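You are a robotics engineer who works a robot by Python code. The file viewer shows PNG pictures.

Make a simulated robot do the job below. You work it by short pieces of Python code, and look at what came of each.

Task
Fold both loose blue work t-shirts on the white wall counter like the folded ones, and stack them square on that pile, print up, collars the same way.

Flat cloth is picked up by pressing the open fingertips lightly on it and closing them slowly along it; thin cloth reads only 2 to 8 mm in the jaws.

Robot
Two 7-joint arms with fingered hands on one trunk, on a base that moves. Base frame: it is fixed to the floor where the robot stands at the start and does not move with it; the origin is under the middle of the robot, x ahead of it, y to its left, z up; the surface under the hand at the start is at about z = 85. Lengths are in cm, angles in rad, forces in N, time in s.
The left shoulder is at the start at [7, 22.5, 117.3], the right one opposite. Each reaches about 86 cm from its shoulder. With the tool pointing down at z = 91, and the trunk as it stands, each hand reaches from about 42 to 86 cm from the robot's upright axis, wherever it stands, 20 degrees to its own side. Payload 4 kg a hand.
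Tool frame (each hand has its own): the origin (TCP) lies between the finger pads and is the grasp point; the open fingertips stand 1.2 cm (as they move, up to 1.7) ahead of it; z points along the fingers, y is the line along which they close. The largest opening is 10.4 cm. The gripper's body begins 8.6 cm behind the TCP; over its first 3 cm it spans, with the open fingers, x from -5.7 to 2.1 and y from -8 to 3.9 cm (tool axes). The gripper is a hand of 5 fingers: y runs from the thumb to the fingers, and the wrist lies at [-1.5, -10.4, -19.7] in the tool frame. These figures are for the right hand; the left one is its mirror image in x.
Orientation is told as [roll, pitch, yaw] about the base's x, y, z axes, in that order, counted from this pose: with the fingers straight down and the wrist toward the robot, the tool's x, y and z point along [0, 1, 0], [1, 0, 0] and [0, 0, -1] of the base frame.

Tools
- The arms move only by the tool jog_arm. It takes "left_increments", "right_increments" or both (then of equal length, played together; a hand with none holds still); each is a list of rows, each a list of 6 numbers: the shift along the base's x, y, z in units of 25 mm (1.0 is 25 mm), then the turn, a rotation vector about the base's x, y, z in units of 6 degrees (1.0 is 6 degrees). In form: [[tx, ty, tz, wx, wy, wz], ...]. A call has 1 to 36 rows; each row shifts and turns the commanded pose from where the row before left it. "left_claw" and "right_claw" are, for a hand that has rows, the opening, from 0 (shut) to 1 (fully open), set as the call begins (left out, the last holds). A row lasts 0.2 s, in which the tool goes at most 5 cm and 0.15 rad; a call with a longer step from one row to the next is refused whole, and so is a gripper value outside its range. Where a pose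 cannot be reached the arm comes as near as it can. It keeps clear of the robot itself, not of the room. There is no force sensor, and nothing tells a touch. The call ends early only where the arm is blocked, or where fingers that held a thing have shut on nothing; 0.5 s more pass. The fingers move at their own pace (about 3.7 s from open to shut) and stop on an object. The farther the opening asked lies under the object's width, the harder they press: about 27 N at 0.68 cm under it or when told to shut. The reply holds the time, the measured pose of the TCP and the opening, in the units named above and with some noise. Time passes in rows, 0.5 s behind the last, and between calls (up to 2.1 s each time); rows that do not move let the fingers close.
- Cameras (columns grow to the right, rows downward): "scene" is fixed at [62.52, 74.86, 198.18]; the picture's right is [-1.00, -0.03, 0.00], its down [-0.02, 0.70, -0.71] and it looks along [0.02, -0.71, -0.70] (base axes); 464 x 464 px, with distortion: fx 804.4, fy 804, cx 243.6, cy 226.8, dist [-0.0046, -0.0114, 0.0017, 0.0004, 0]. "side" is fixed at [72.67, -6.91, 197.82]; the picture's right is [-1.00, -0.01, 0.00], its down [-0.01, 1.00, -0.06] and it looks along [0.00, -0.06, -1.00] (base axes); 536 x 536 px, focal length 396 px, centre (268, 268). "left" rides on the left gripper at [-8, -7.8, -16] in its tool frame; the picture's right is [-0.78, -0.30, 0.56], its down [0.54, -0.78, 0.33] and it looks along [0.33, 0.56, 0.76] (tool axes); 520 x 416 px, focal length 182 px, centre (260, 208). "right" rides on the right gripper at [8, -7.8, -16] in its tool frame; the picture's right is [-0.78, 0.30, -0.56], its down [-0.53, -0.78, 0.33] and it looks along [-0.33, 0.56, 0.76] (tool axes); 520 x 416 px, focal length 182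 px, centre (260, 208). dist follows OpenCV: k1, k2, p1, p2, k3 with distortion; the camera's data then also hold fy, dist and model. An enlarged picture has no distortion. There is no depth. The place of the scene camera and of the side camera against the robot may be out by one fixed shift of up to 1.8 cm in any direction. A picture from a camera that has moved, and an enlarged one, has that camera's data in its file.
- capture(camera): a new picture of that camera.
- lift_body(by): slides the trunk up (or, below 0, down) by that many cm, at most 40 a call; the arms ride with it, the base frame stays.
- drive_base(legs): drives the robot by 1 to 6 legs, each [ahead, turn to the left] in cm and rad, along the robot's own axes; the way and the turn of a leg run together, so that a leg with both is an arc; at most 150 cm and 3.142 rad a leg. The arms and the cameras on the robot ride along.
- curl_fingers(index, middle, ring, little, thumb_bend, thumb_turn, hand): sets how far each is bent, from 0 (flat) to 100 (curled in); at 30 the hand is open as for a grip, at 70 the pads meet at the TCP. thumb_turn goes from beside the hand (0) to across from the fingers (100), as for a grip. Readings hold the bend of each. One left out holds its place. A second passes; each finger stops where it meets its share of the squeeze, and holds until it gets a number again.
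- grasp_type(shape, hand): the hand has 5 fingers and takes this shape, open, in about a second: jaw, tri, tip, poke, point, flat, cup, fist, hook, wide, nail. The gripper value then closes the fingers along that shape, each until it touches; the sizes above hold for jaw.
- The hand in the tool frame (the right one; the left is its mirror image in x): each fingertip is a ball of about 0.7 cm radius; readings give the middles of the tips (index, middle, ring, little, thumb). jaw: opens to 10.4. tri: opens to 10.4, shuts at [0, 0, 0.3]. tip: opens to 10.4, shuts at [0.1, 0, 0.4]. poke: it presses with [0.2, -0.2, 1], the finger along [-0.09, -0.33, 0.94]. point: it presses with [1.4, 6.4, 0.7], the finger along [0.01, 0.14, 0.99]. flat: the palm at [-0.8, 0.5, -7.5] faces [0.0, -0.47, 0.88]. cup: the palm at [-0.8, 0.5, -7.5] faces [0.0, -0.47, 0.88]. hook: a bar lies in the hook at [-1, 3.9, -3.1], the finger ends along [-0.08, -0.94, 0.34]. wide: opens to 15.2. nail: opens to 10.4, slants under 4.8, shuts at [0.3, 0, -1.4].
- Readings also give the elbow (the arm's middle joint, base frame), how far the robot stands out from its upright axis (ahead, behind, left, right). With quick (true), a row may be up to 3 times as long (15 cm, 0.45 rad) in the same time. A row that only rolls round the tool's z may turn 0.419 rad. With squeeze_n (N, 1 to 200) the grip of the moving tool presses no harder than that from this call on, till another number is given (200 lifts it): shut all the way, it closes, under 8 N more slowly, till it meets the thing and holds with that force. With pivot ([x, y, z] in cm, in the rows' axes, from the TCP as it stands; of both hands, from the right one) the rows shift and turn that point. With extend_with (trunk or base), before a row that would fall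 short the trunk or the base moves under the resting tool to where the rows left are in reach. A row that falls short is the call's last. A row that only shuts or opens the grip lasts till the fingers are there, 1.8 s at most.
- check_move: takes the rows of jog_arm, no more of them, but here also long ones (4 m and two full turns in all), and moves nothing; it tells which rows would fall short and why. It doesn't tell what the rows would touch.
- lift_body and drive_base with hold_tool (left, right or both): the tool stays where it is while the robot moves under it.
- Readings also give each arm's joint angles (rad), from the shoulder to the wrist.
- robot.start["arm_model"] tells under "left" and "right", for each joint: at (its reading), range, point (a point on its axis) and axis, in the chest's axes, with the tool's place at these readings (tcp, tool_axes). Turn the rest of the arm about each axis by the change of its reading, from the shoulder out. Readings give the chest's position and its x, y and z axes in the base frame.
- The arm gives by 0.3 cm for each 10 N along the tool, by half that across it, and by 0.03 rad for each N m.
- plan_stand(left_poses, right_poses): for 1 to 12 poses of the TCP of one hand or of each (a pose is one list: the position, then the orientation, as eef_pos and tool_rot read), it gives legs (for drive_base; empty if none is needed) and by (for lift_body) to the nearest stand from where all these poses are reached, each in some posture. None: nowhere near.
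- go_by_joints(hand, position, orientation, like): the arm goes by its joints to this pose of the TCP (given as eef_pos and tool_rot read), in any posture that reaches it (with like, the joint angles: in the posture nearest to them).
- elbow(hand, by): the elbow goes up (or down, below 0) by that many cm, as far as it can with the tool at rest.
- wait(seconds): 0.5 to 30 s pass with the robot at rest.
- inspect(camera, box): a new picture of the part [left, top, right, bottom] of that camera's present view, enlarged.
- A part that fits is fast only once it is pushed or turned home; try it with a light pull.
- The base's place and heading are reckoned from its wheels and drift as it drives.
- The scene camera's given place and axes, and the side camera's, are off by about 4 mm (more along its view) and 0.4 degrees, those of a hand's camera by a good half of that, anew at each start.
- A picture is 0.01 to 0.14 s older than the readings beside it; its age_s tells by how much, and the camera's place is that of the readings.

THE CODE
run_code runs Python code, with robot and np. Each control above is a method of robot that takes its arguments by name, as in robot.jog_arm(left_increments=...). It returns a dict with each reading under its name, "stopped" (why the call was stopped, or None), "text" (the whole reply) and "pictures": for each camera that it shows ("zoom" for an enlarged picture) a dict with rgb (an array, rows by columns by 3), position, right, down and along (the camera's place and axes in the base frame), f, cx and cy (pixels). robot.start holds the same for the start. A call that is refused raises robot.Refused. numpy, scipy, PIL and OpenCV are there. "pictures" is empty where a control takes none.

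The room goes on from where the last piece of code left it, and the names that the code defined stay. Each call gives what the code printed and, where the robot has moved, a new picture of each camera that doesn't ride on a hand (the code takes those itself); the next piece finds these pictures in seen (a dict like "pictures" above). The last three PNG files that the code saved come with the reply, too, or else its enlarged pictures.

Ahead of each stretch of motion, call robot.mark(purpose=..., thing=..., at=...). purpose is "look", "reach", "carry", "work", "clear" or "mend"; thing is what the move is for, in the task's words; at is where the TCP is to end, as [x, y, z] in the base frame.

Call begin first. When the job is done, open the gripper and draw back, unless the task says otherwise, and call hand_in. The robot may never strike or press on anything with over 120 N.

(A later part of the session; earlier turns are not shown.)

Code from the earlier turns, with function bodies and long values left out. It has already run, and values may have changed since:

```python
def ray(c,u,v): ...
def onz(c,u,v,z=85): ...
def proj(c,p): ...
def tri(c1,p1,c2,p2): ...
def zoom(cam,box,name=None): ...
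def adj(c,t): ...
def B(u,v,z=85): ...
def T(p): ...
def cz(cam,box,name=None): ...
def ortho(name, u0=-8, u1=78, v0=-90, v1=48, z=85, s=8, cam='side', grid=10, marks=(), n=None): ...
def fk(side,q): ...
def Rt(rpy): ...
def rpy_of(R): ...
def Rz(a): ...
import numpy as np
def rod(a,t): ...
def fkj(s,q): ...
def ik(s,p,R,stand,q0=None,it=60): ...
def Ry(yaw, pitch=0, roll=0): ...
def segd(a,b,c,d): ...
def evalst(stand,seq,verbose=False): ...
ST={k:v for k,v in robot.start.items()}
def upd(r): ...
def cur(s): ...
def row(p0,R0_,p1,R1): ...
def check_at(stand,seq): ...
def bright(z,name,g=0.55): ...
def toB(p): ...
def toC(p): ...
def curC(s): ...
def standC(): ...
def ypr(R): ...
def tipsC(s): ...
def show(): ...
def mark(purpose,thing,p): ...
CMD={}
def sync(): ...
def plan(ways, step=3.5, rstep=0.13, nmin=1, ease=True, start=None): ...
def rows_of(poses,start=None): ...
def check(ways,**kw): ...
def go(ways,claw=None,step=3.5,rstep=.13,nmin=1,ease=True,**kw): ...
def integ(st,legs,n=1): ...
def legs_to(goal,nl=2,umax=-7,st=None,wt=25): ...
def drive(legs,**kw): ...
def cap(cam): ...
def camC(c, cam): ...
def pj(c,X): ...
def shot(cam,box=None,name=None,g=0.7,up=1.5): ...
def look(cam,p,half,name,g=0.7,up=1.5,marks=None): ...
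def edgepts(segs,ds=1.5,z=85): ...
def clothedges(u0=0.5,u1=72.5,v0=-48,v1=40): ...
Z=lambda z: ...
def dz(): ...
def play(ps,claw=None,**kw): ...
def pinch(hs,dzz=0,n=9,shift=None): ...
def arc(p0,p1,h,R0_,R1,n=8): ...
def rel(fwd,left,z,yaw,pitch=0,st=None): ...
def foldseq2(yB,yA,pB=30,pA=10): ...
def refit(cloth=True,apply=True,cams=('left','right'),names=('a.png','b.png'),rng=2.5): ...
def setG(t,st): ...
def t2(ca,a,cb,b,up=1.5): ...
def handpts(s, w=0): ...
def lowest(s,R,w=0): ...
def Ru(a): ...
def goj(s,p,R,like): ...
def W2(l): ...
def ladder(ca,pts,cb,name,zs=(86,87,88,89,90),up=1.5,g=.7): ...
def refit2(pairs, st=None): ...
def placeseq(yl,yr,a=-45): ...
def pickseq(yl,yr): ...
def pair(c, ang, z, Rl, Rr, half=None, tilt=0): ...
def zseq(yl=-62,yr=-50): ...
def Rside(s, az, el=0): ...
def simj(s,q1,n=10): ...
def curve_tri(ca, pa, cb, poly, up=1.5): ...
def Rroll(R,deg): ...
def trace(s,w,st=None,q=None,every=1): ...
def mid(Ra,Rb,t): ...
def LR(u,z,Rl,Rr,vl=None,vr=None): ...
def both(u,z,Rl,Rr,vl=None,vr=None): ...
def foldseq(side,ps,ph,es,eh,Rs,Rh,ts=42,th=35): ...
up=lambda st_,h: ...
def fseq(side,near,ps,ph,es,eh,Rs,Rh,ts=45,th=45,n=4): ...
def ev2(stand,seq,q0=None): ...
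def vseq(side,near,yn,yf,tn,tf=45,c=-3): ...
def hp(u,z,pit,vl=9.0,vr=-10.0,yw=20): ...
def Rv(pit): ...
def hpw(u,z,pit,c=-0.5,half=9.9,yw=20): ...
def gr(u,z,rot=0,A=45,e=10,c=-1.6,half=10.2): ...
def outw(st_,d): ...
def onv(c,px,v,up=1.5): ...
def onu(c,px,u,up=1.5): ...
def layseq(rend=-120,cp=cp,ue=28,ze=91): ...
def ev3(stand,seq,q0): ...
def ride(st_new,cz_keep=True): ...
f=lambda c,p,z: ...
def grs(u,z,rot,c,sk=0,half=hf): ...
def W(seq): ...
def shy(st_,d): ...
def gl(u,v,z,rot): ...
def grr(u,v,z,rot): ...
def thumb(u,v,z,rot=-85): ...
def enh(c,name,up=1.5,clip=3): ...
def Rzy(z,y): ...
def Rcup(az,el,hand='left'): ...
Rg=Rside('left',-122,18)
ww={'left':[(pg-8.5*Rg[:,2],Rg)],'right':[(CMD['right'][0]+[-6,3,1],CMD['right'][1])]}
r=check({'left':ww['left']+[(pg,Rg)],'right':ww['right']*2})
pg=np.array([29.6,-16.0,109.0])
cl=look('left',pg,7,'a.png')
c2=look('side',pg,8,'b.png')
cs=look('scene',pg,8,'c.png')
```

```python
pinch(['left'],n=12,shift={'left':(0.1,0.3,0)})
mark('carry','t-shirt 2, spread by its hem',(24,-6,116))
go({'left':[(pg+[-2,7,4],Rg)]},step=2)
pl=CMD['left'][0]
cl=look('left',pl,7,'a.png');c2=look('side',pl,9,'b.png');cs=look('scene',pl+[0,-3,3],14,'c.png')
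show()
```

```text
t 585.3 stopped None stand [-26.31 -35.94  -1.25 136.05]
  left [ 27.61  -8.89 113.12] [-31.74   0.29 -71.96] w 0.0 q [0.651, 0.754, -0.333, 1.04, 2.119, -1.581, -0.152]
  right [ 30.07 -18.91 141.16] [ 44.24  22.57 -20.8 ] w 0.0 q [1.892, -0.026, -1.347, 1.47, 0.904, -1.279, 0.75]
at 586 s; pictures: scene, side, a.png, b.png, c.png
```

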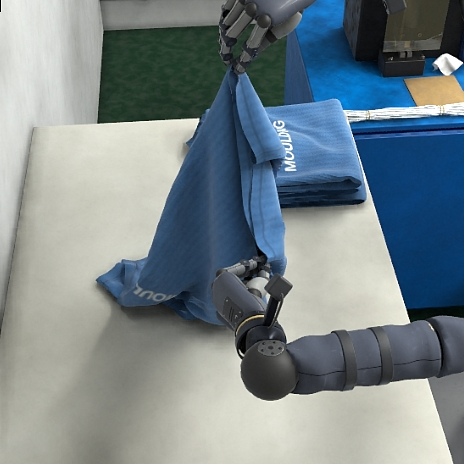

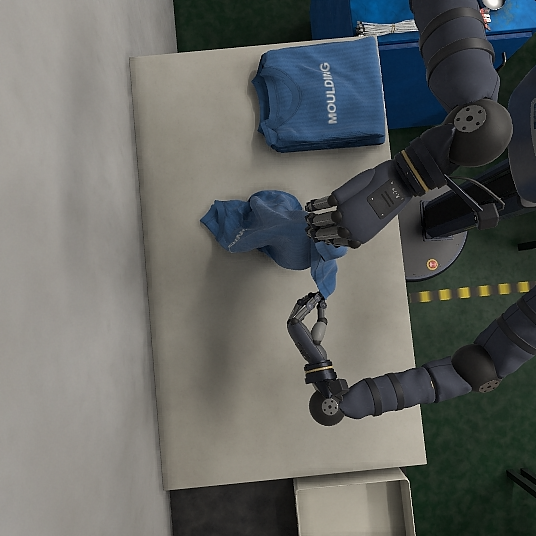

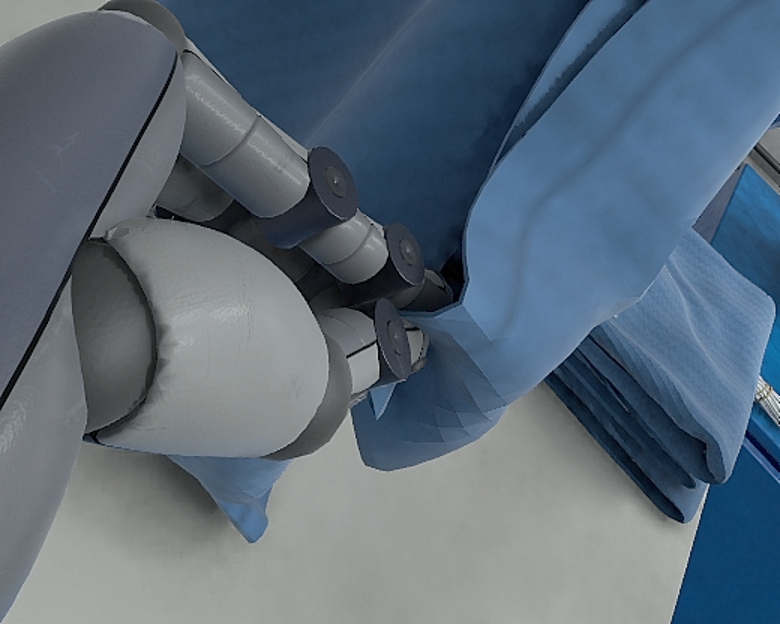

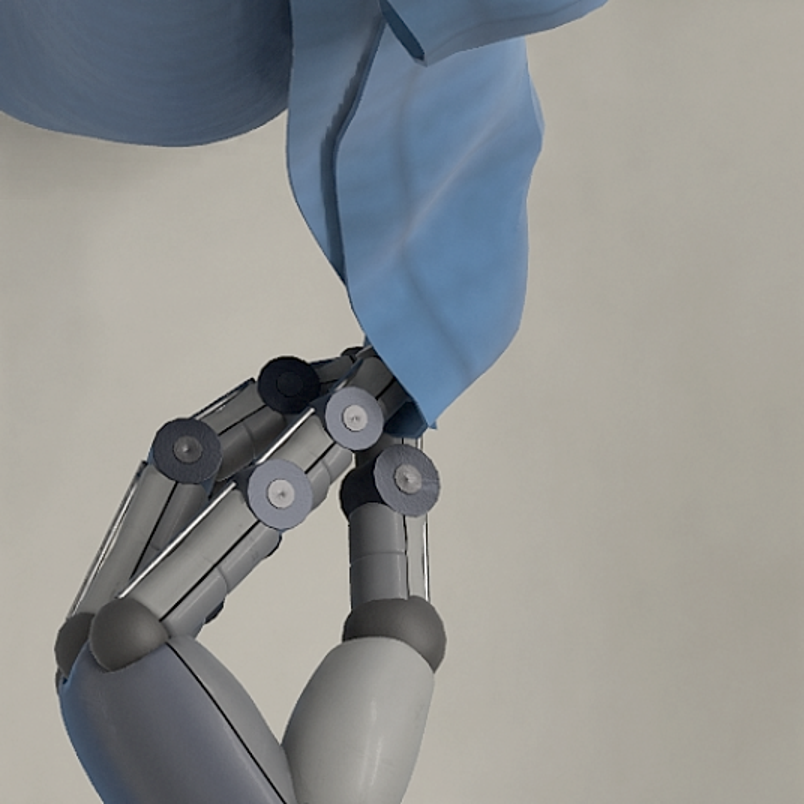

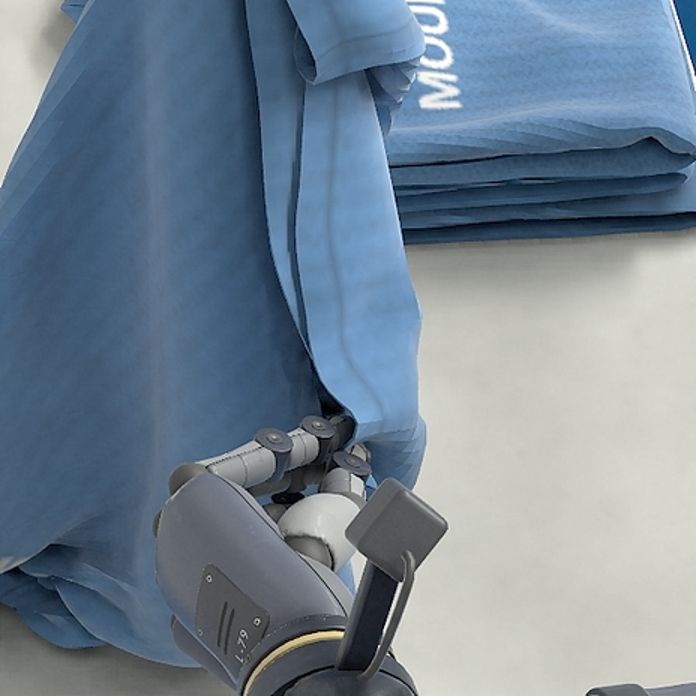

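```python
cl=look('left',pl,3.2,'a.png',marks=tipsC('left'));enh(cl,'a.png',clip=2)
cr=look('right',pl,7,'b.png')
cs=look('scene',pl,5,'c.png')
print(ST['left_bend'],ST['left_fingertips'])
```

```text
[71.0, 70.0, 72.0, 72.0, 70.0, 100.0] [[-0.7, -0.05, 0.33], [1.2, 0.28, 0.48], [2.83, -0.05, 0.02], [4.19, 0.15, -1.25], [0.32, -0.38, 0.17]]
at 587 s; pictures: a.png, b.png, c.png
```

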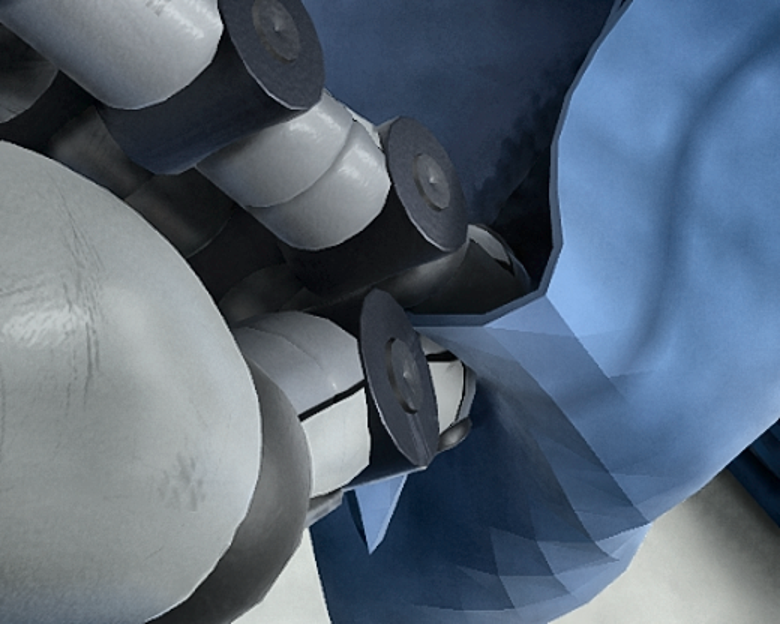

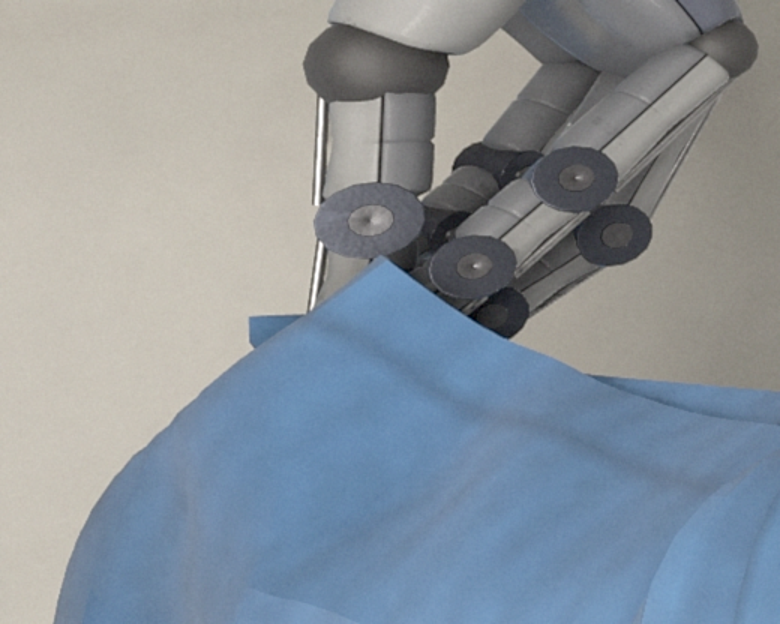

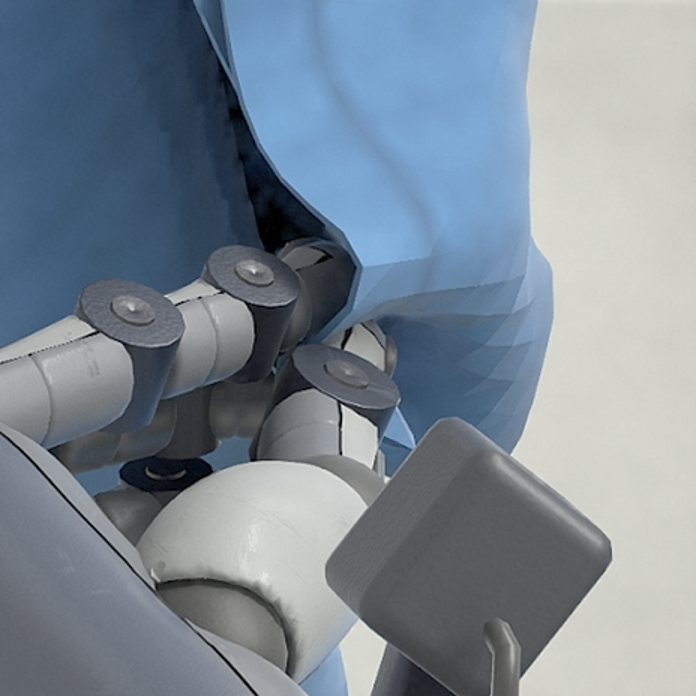

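```python
RlE=Ry(-35,35);RrE=Rside('right',75,25)
Rl0=CMD['left'][1];Rr0=CMD['right'][1]
wl=[((26,-1,124),mid(Rl0,RlE,.4)),((26,-1,138),mid(Rl0,RlE,.8)),((26,-9,149),RlE)]
wr=[((29,-24,139),mid(Rr0,RrE,.25)),((28,-28,132),mid(Rr0,RrE,.6)),((27,-23,124),RrE)]
ww={'left':wl,'right':wr}
ps=plan(ww);print([round(np.linalg.norm(a[0]-b[0]),1) for a,b in zip(ps['left'],ps['right'])])
r=check(ww);print(r);trace('left',ww,every=3);trace('right',ww,every=3)
```

```text
[np.float64(29.5), np.float64(29.1), np.float64(28.7), np.float64(28.3), np.float64(27.5), np.float64(26.6), np.float64(26.1), np.float64(26.5), np.float64(27.4), np.float64(28.1), np.float64(28.4), np.float64(28.3), np.float64(28.3), np.float64(28.4), np.float64(28.7)]
every row is in reach
[ 27.3  -7.7 114.1] 0.0 [ 0.65  0.79 -0.32  1.08  2.11 -1.57 -0.16] elb [ -2.5   9.  118.2] wr [ 28.1  14.  119.5]
[ 26.1  -1.5 121.5] 0.0 [ 0.58  1.01 -0.16  1.33  2.1  -1.47 -0.22] elb [ -6.8  13.9 122.2] wr [ 22.7  18.6 130.6]
[ 26.   -1.  130.6] 0.0 [ 0.59  1.16 -0.05  1.59  2.01 -1.31 -0.19] elb [ -9.1  16.4 126.1] wr [ 17.8  16.6 141.7]
[ 26.   -1.2 139.5] 0.0 [ 0.77  1.23 -0.05  1.72  1.88 -1.24 -0.14] elb [ -9.   17.3 129.5] wr [ 13.5  13.7 150.7]
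[ 26.   -5.5 146.3] 0.0 [ 1.12  1.16 -0.23  1.81  1.69 -1.28  0.03] elb [ -5.   16.1 131.9] wr [ 11.5   7.8 156.9]
[ 29.9 -19.6 141. ] 0.0 [ 1.87  0.01 -1.33  1.51  0.91 -1.28  0.79] elb [ 11.6 -57.6 146.4] wr [ 14.1 -27.7 154.5]
[ 29.2 -23.  139.6] 0.0 [ 1.78  0.15 -1.27  1.67  0.87 -1.3   1.02] elb [ 12.2 -62.3 143.4] wr [ 14.1 -32.9 153. ]
[ 28.5 -26.4 136.3] 0.0 [ 1.6   0.3  -1.21  1.86  0.79 -1.27  1.33] elb [ 12.  -67.4 137.8] wr [ 14.1 -38.3 148.5]
[ 27.9 -27.9 131. ] 0.0 [ 1.36  0.4  -1.17  2.    0.62 -1.21  1.66] elb [ 10.5 -70.5 130.4] wr [ 13.7 -41.7 141.5]
[ 27.3 -25.5 126.3] 0.0 [ 1.11  0.35 -1.14  2.03  0.37 -1.16  2.  ] elb [  8.7 -68.9 122.9] wr [ 12.7 -40.4 134.5]
at 587 s; pictures: scene, side
```

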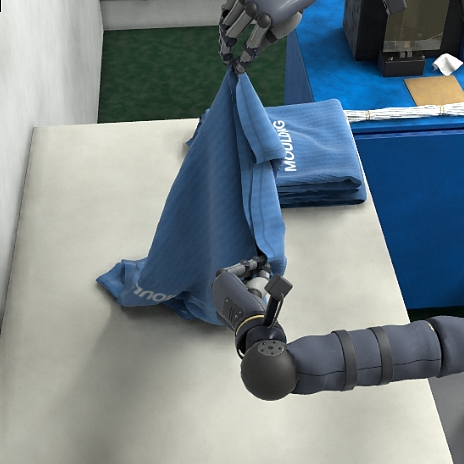

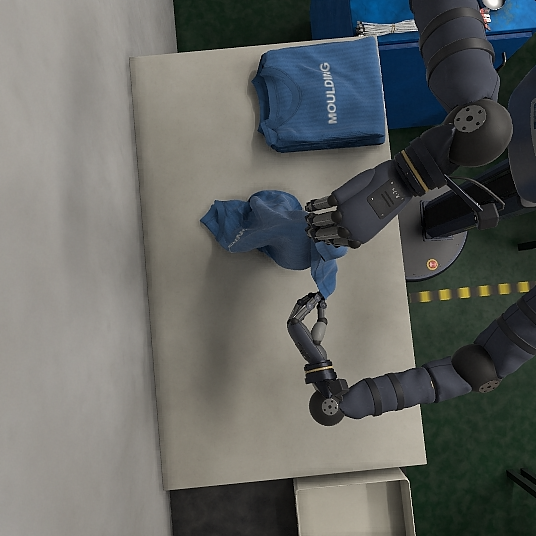

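```python
go(ww,step=2.8,rstep=.1)
show()
pl=CMD['left'][0]
cl=look('left',pl,5,'a.png');cs=look('scene',(28,-18,115),30,'b.png');cr=shot('right',[0,0,520,416],'c.png')
```

```text
t 591.0 stopped None stand [-26.31 -35.94  -1.25 136.07]
  left [ 25.93  -8.9  149.1 ] [-35.12  35.12   0.23] w 0.0 q [1.271, 1.086, -0.307, 1.871, 1.566, -1.312, 0.12]
  right [ 27.06 -22.91 124.17] [-15.01  -0.    64.69] w 0.0 q [0.986, 0.26, -1.127, 1.983, 0.225, -1.143, 2.142]
at 592 s; pictures: scene, side, a.png, b.png, c.png
```

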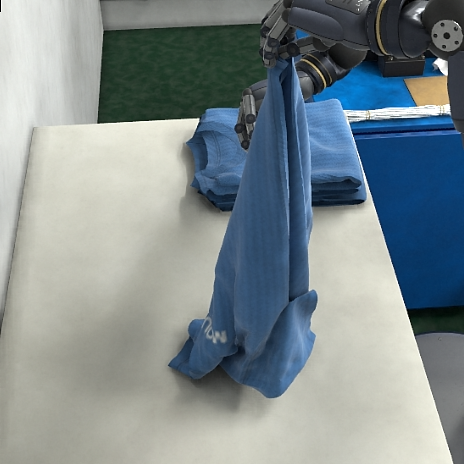

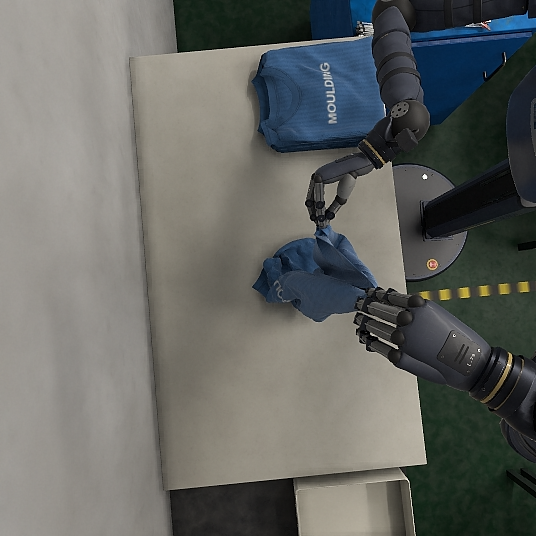

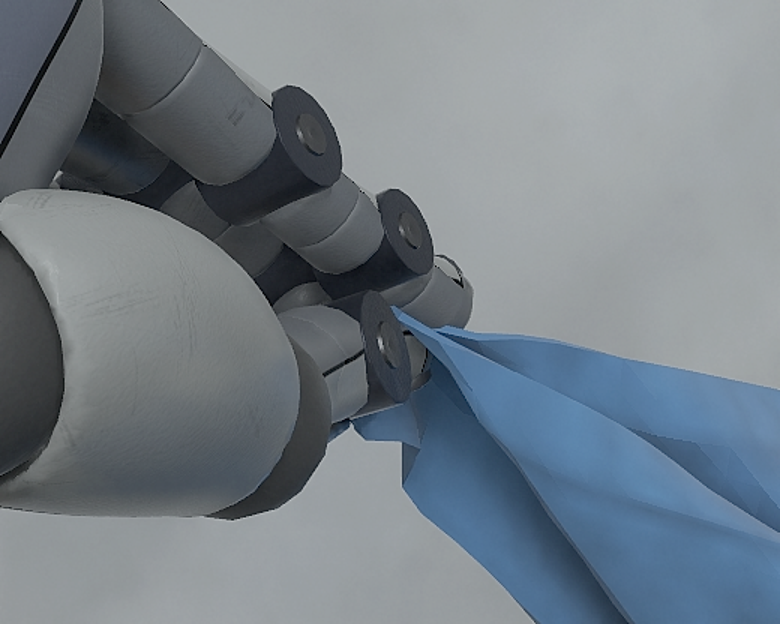

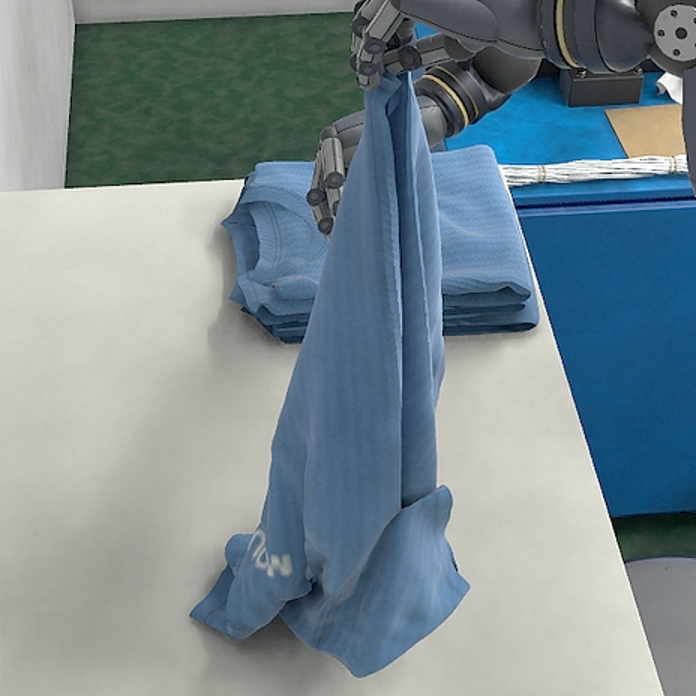

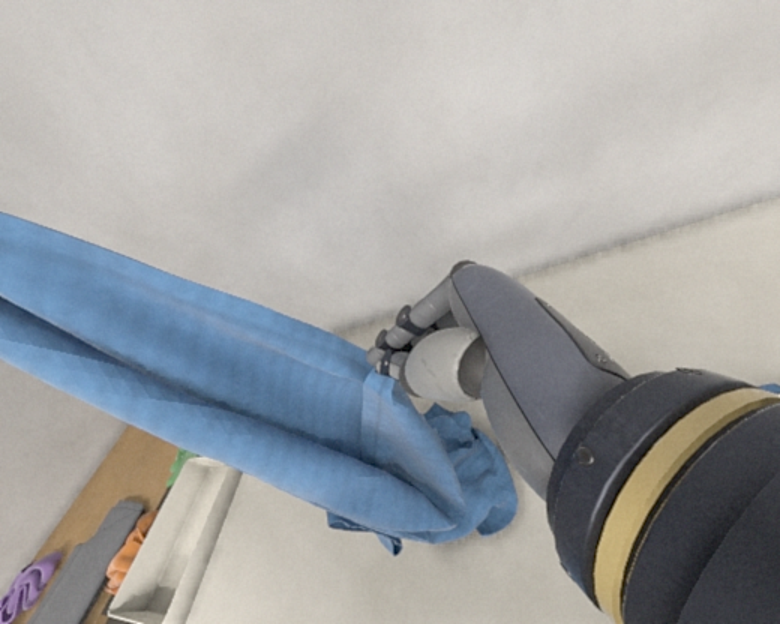

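```python
c2=look('side',(25,-16,120),13,'a.png');enh(c2,'a.png',clip=2)
cl=shot('left',[200,130,520,386],'b.png')
cr=look('right',(25,-16,120),12,'c.png');enh(cr,'c.png',clip=2)
```

```text
at 593 s; pictures: a.png, b.png, c.png
```

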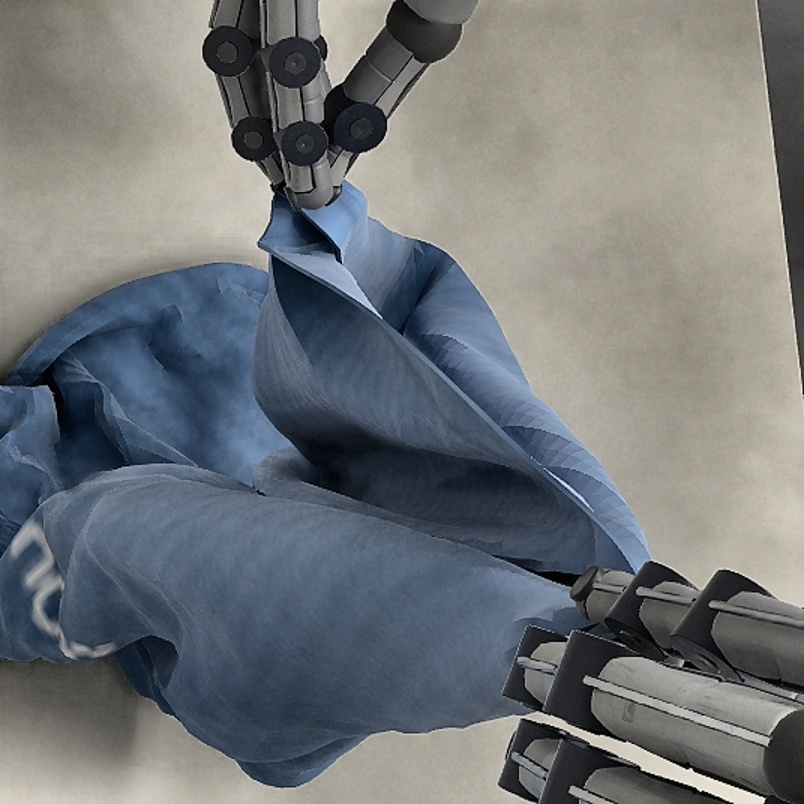

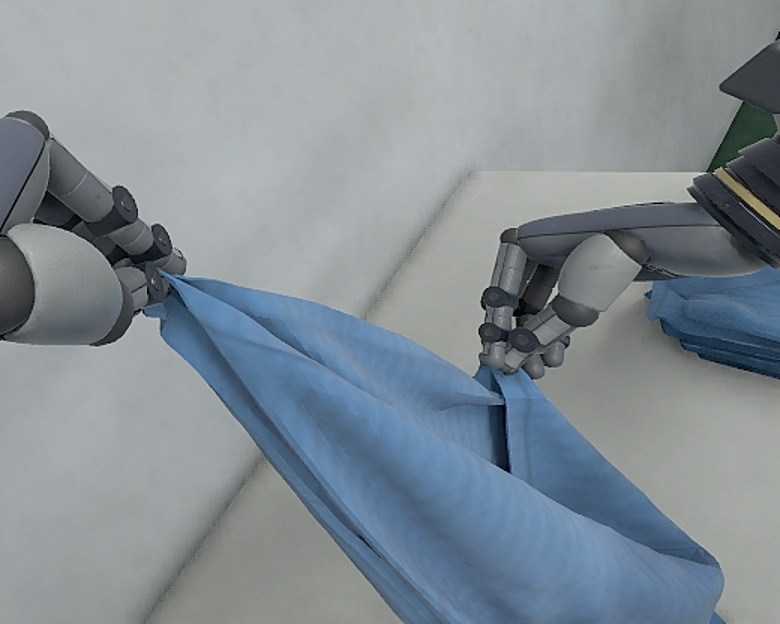

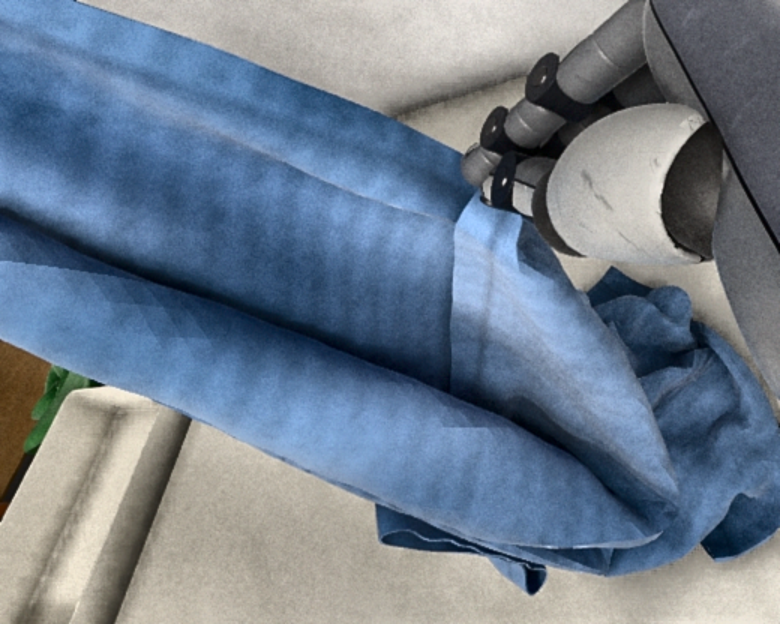

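```python
mark('reach','second hem corner of t-shirt 2',(27,-15,105))
Rr=CMD['right'][1]
go({'right':[((27,-24,122.5),Rr)]},claw={'right':6.5},nmin=4)
go({'right':[((25,-29,117),Rr),((22,-30,111),Rside('right',70,15))]},step=2.5)
show()
cs=look('scene',(28,-12,108),22,'a.png');cr=shot('right',[0,0,520,416],'b.png');c2=look('side',(26,-13,105),16,'c.png')
```

```text
t 596.3 stopped None stand [-26.3  -35.94  -1.25 136.04]
  left [ 26.01  -8.91 149.09] [-35.06  35.18  -0.11] w 0.0 q [1.269, 1.086, -0.307, 1.869, 1.567, -1.311, 0.12]
  right [ 22.09 -29.9  111.23] [-20.16   0.11  74.77] w 6.36 q [0.45, 0.476, -1.11, 2.077, -0.37, -0.789, 2.398]
at 597 s; pictures: scene, side, a.png, b.png, c.png
```

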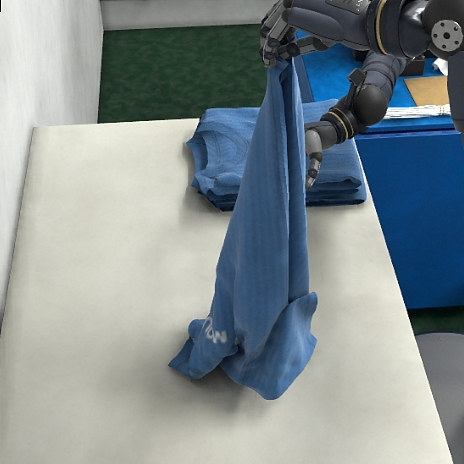

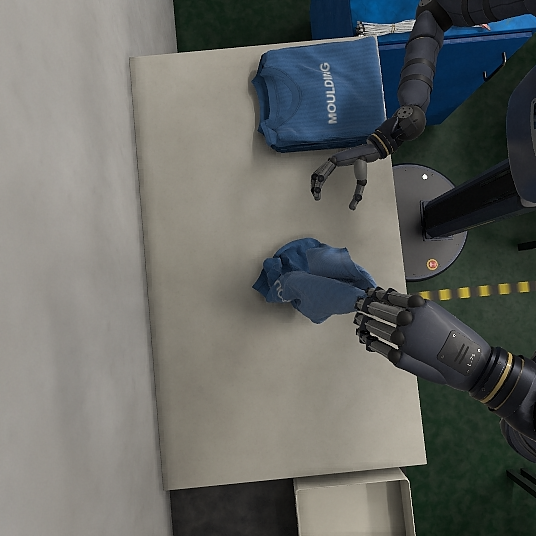

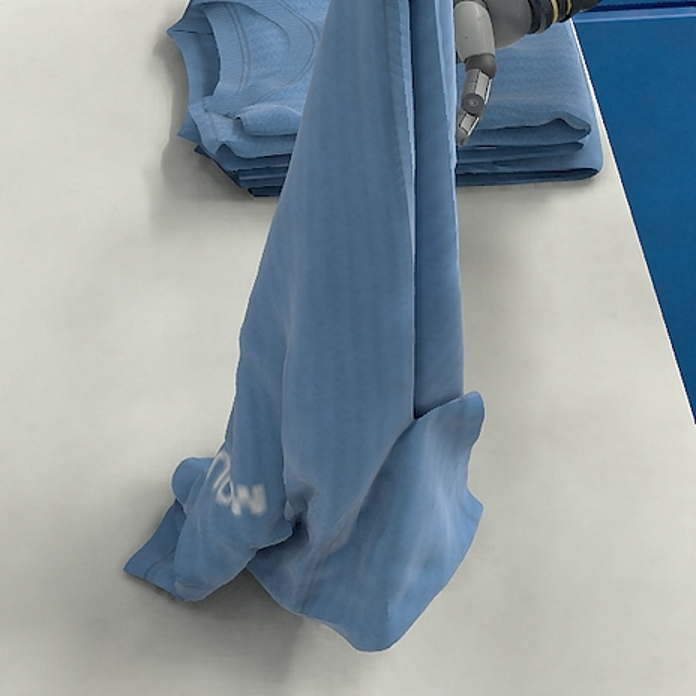

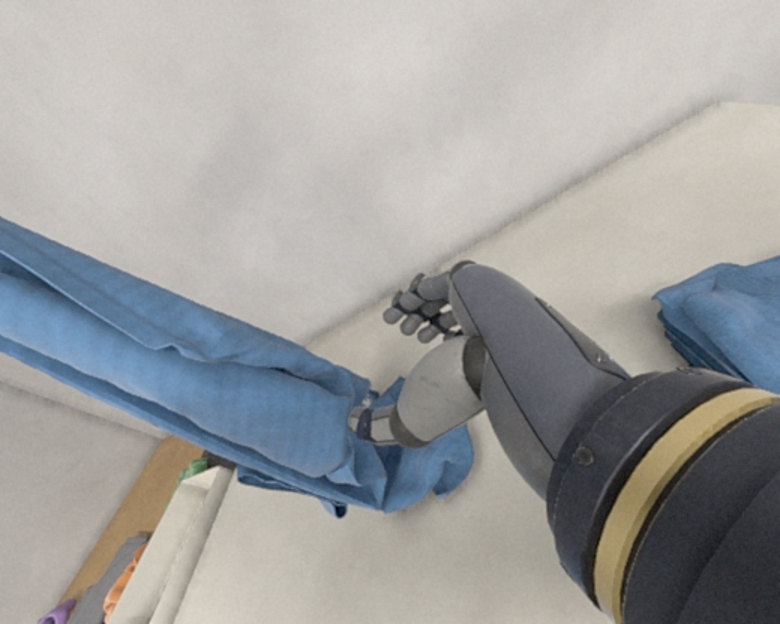

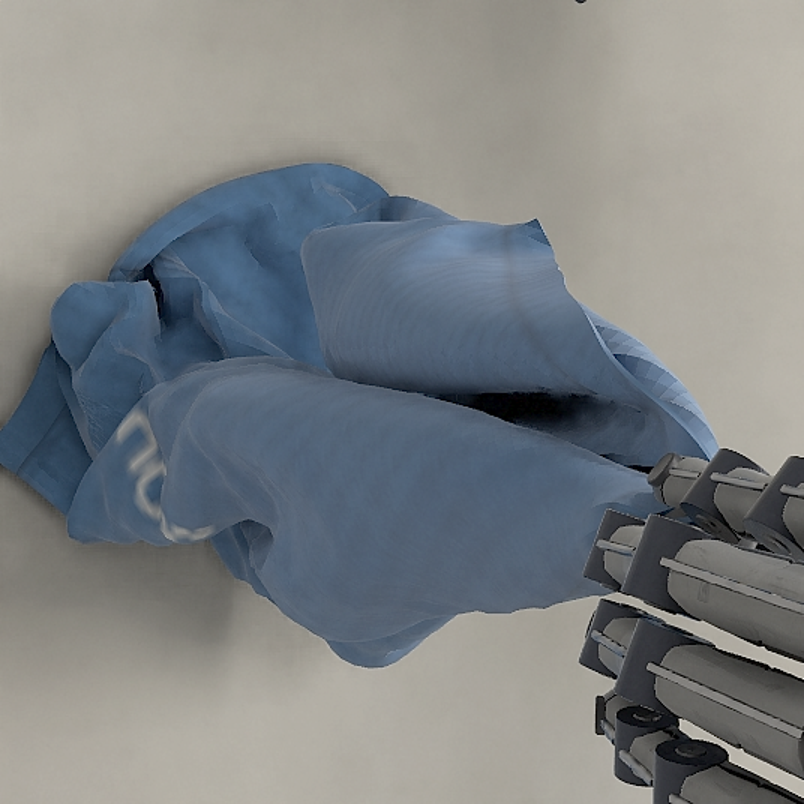

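```python
cr=shot('right',[40,170,260,346],'a.png');enh(cr,'a.png',clip=2)
cl=shot('left',[250,170,450,330],'b.png');enh(cl,'b.png',clip=2)
c2=look('side',(24,-14,112),8,'c.png');enh(c2,'c.png',clip=2)
```

```text
at 597 s; pictures: a.png, b.png, c.png
```

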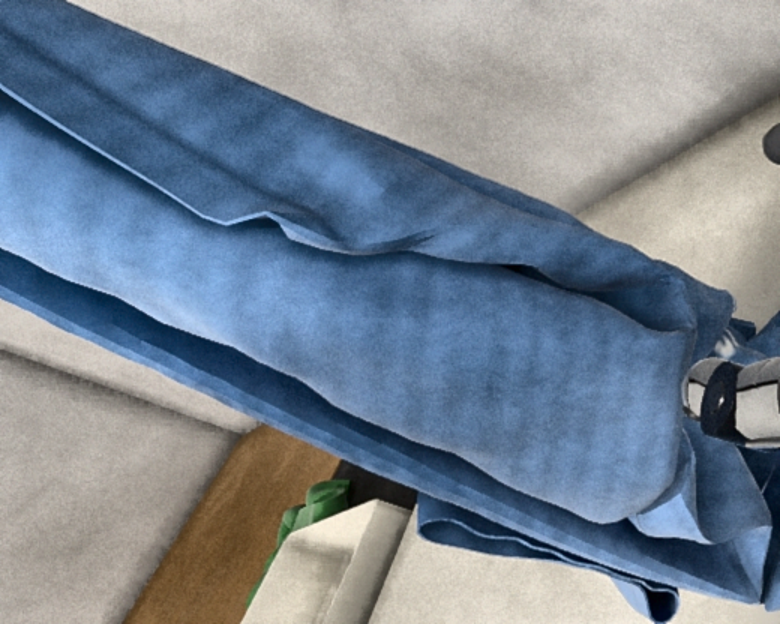

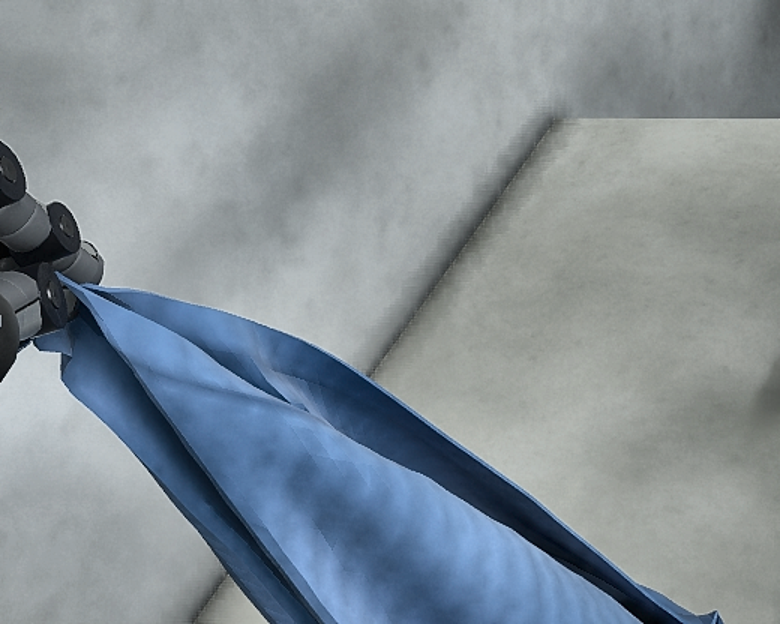

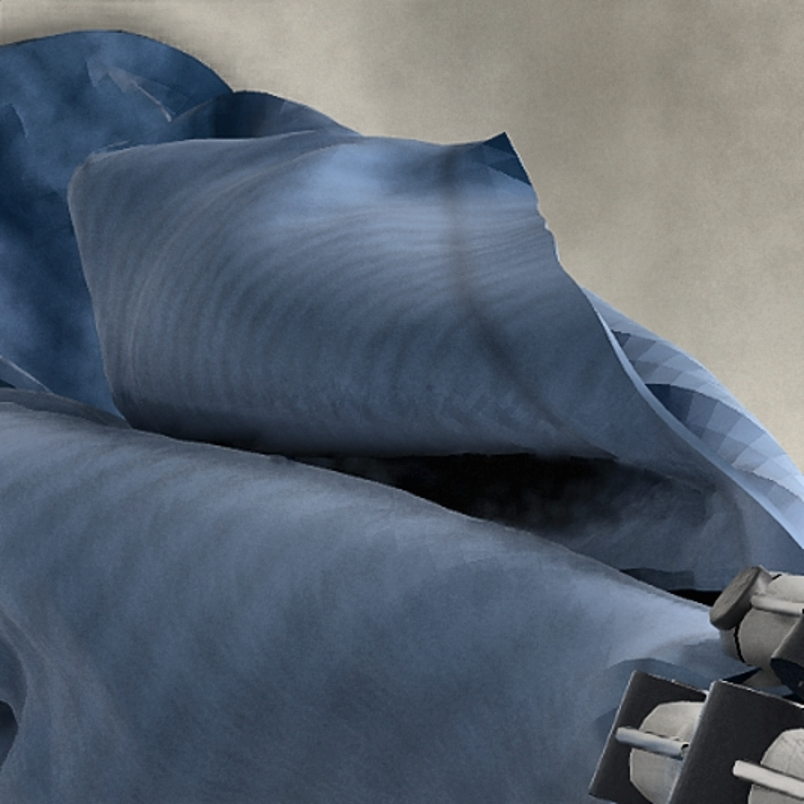

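```python
print('T1',t2(cr,(222,222),c2,(505,133)),t2(cr,(268,213),c2,(505,133)),t2(cr,(222,222),c2,(530,185)),t2(cl,(717,613),c2,(505,133)),t2(cl,(717,613),cr,(222,222)),t2(cl,(717,613),cr,(268,213)))
def ctri(ca,pa,cb,curve):
    best=None;cv_=np.array(curve,float)
    for i in range(len(cv_)-1):
        for t in np.linspace(0,1,25):
            p,e=t2(ca,pa,cb,cv_[i]+t*(cv_[i+1]-cv_[i]))
            if best is None or e<best[1]:best=(p,e)
    return best
lip=[(505,133),(530,185),(560,262),(610,345),(660,415),(750,495),(800,565)]
for q in[(0,88),(100,153),(200,213),(222,222),(268,213),(300,243),(365,254)]:print(q,ctri(cr,q,c2,lip))
print('fold bottom',t2(cr,(690,275),c2,(75,180)),t2(cr,(735,293),c2,(75,180)))
roll=[(585,290),(680,360),(760,430),(804,485)]
for q in[(0,245),(120,300),(260,365),(400,430),(560,510)]:print('roll',q,ctri(cr,q,c2,roll))
```

```text
T1 (array([ 22.7, -18.1, 121.4]), np.float64(1.53)) (array([ 23. , -18.3, 120.7]), np.float64(0.66)) (array([ 22.7, -17.3, 121.4]), np.float64(0.76)) (array([ 23.1, -18.6, 119.7]), np.float64(0.03)) (array([ 22.2, -17.9, 121.6]), np.float64(0.38)) (array([ 22.7, -18.2, 120.8]), np.float64(0.0))
(0, 88) (array([ 23.9, -15.3, 127.6]), np.float64(0.01))
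(100, 153) (array([ 23.4, -15.7, 124.9]), np.float64(0.02))
(200, 213) (array([ 22.9, -16.2, 122. ]), np.float64(0.01))
(222, 222) (array([ 22.8, -16.4, 121.4]), np.float64(0.01))
(268, 213) (array([ 23. , -17.7, 120.7]), np.float64(0.01))
(300, 243) (array([ 22.7, -17.6, 119.5]), np.float64(0.01))
(365, 254) (array([ 22.7, -18.7, 118. ]), np.float64(0.02))
fold bottom (array([ 29.3, -19.8, 104.8]), np.float64(0.19)) (array([ 29.3, -20.3, 102.2]), np.float64(0.44))
roll (0, 245) (array([ 21. , -13.3, 124.9]), np.float64(0.02))
roll (120, 300) (array([ 20.7, -13.9, 121.9]), np.float64(0.03))
roll (260, 365) (array([ 20.2, -14.5, 117.8]), np.float64(0.01))
roll (400, 430) (array([ 19.7, -15.3, 113.1]), np.float64(0.04))
roll (560, 510) (array([ 18.8, -16.2, 106.4]), np.float64(0.03))
at 597 s; pictures: none, as the robot has not moved
```

```python
Rg=Rside('right',45,10)
def tcp_for_thumb(p,w,R,s='right'):return np.array(p,float)-R@np.array([0,-(w/2+.78),.25])
A0=tcp_for_thumb((18.5,-17.5,124.5),4,Rg);A1=tcp_for_thumb((22,-14.5,124.5),4,Rg);A2=tcp_for_thumb((25.2,-14.0,124.5),4,Rg)
A3=tcp_for_thumb((24.5,-20,106),2,Rg)
ww={'right':[(A0,Rg),(A1,Rg),(A2,Rg),(A3,Rg)]}
r=check(ww);print(r);trace('right',ww,every=2)
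if 'every' in r:
    go({'right':[(A0,Rg)]},claw={'right':4},step=2.5)
    show()
    cr=look('right',(23,-15.5,122),7,'a.png',marks=[(22,-14.5,124.5),(25.2,-14,124.5)]);c2=look('side',(22,-16,123),8,'b.png',marks=list(tipsC('right'))+[(22,-14.5,124.5),(25.2,-14,124.5)])
    cl=look('left',(22,-16,123),8,'c.png')
```

```text
every row is in reach
[ 21.7 -29.3 112.6] 0.0 [ 0.45  0.45 -1.11  2.11 -0.38 -0.85  2.39] elb [ -6.2 -71.8 109. ] wr [  4.8 -43.6 116.1]
[ 20.7 -26.3 118.8] 0.0 [ 0.47  0.24 -1.12  2.18 -0.46 -1.18  2.32] elb [ -4.3 -65.1 107.6] wr [  2.  -38.2 121.8]
[ 20.3 -21.7 123.9] 0.0 [ 0.51 -0.07 -1.17  2.08 -0.69 -1.45  2.29] elb [ -3.2 -54.8 107.7] wr [ -0.3 -30.  126.2]
[ 23.7 -16.7 124.5] 0.0 [ 0.56 -0.25 -1.16  1.8  -0.78 -1.44  2.38] elb [ -2.1 -49.1 109.8] wr [  2.4 -23.2 126.5]
[ 26.9 -16.9 121. ] 0.0 [ 0.56 -0.21 -1.14  1.7  -0.77 -1.32  2.47] elb [ -1.8 -50.4 109.5] wr [  5.6 -23.4 123. ]
[ 26.4 -18.7 114.3] 0.0 [ 0.48 -0.1  -1.19  1.66 -0.85 -1.24  2.62] elb [ -3.9 -53.7 107.5] wr [  5.1 -25.2 116.2]
[ 25.8 -20.9 107.7] 0.0 [ 0.42 -0.02 -1.23  1.6  -0.95 -1.16  2.78] elb [ -5.9 -56.5 106.2] wr [  4.5 -27.4 109.6]
t 599.1 stopped None stand [-26.31 -35.94  -1.25 136.04]
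  left [ 25.97  -8.91 149.12] [-35.06  35.18  -0.11] w 0.0 q [1.271, 1.084, -0.307, 1.869, 1.566, -1.312, 0.122]
  right [ 20.38 -19.45 124.76] [-45.14  -0.    79.81] w 4.12 q [0.593, -0.168, -1.253, 1.96, -0.752, -1.583, 2.393]
at 599 s; pictures: scene, side, a.png, b.png, c.png
```

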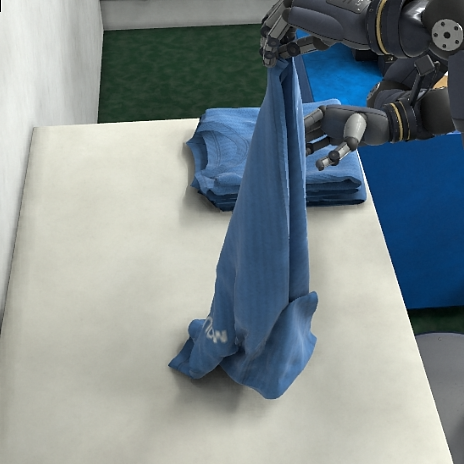

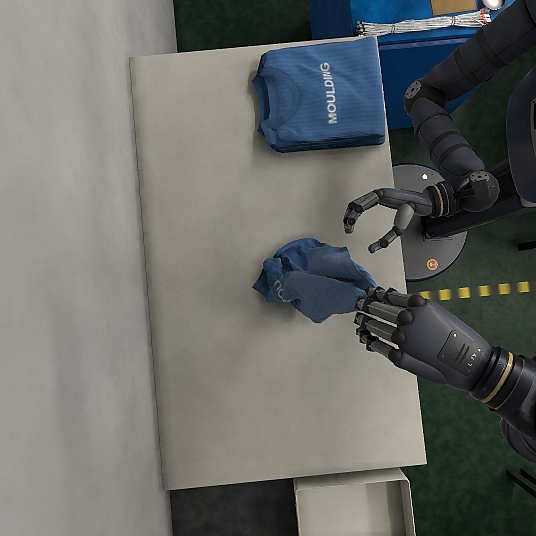

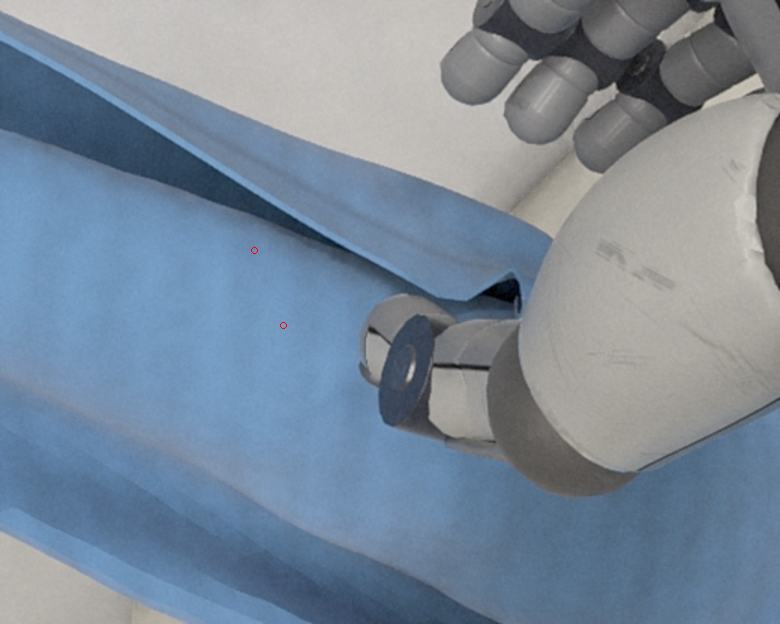

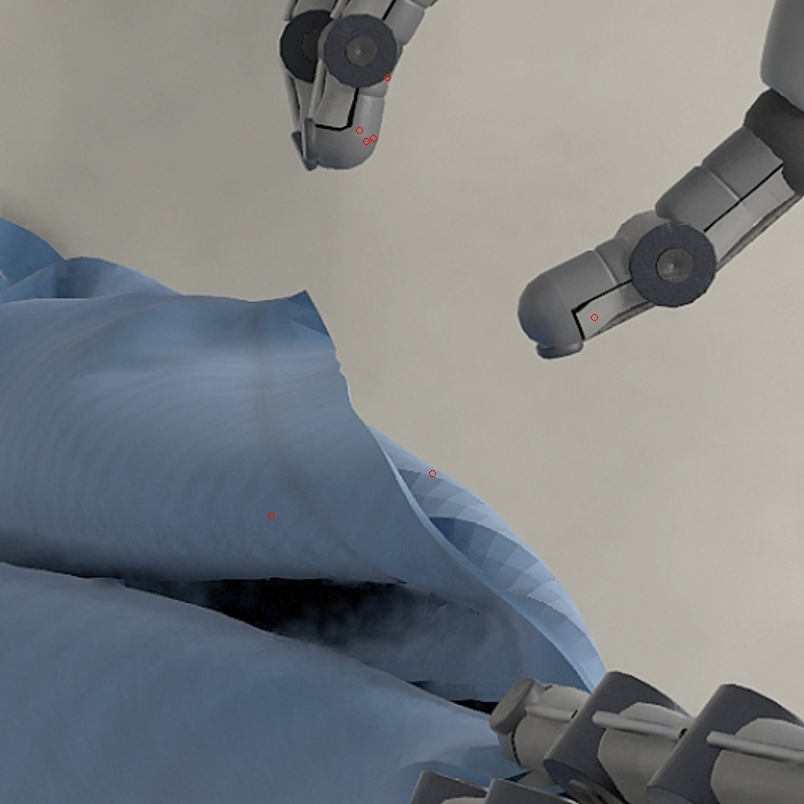

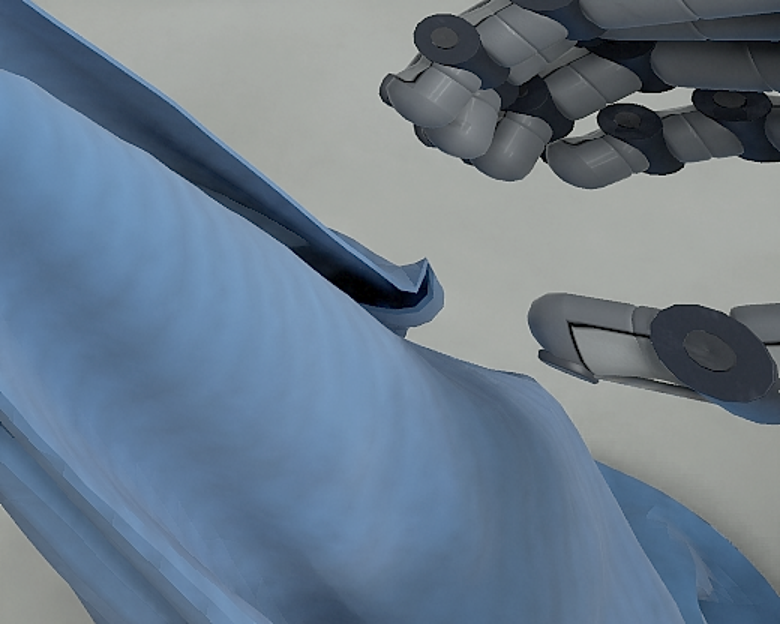

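```python
lipL=[(15,2),(180,118),(300,218),(395,288),(415,292)]
for q in[(0,42),(100,103),(200,165),(330,245),(430,297),(470,299)]:print(q,curve_tri(cr,q,cl,lipL))
print('tuck',t2(cr,(515,275),cl,(427,261)))
rollL=[(0,70),(150,150),(300,260),(405,338)]
for q in[(0,130),(150,180),(280,228)]:print('roll sil',q,curve_tri(cr,q,cl,rollL))
```

```text
(0, 42) (array([ 24.3, -15.3, 132.1]), np.float64(1.0))
(100, 103) (array([ 23.7, -15.6, 130. ]), np.float64(0.6))
(200, 165) (array([ 23.2, -15.9, 127.8]), np.float64(1.0))
(330, 245) (array([ 22.4, -16.3, 124.8]), np.float64(0.7))
(430, 297) (array([ 22. , -16.8, 122.4]), np.float64(9.7))
(470, 299) (array([ 22.4, -17.1, 121.3]), np.float64(10.9))
tuck (array([ 22.5, -18.2, 120.9]), np.float64(0.39))
roll sil (0, 130) (array([ 23.4, -14.3, 131.1]), np.float64(0.5))
roll sil (150, 180) (array([ 23.6, -14.9, 128.2]), np.float64(0.3))
roll sil (280, 228) (array([ 23.7, -15.5, 125.2]), np.float64(1.1))
at 599 s; pictures: none, as the robot has not moved
```

```python
T_=lambda p,w=4:(tcp_for_thumb(p,w,Rg),Rg)
go({'right':[T_((20.6,-15.6,128.6)),T_((22.8,-14.4,129)),T_((25.8,-14.0,128.6))]},step=1.2)
show();print(tipsC('right'))
cr=look('right',(23,-15.5,125),7,'a.png');c2=look('side',(23,-16,125),8,'b.png')
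cl=look('left',(23,-16,125),8,'c.png')
```

```text
t 602.2 stopped None stand [-26.31 -35.94  -1.25 135.93]
  left [ 25.98  -8.9  149.11] [-35.06  35.12  -0.11] w 0.0 q [1.276, 1.082, -0.309, 1.868, 1.566, -1.314, 0.122]
  right [ 27.7  -16.   128.83] [-45.03  -0.    79.7 ] w 4.12 q [1.021, -0.187, -1.295, 1.71, -0.391, -1.613, 2.63]
[[ 29.94 -17.6  129.36]
 [ 29.7  -17.77 127.7 ]
 [ 29.45 -18.23 126.13]
 [ 28.49 -19.42 124.97]
 [ 25.89 -13.78 128.75]]
at 603 s; pictures: scene, side, a.png, b.png, c.png
```

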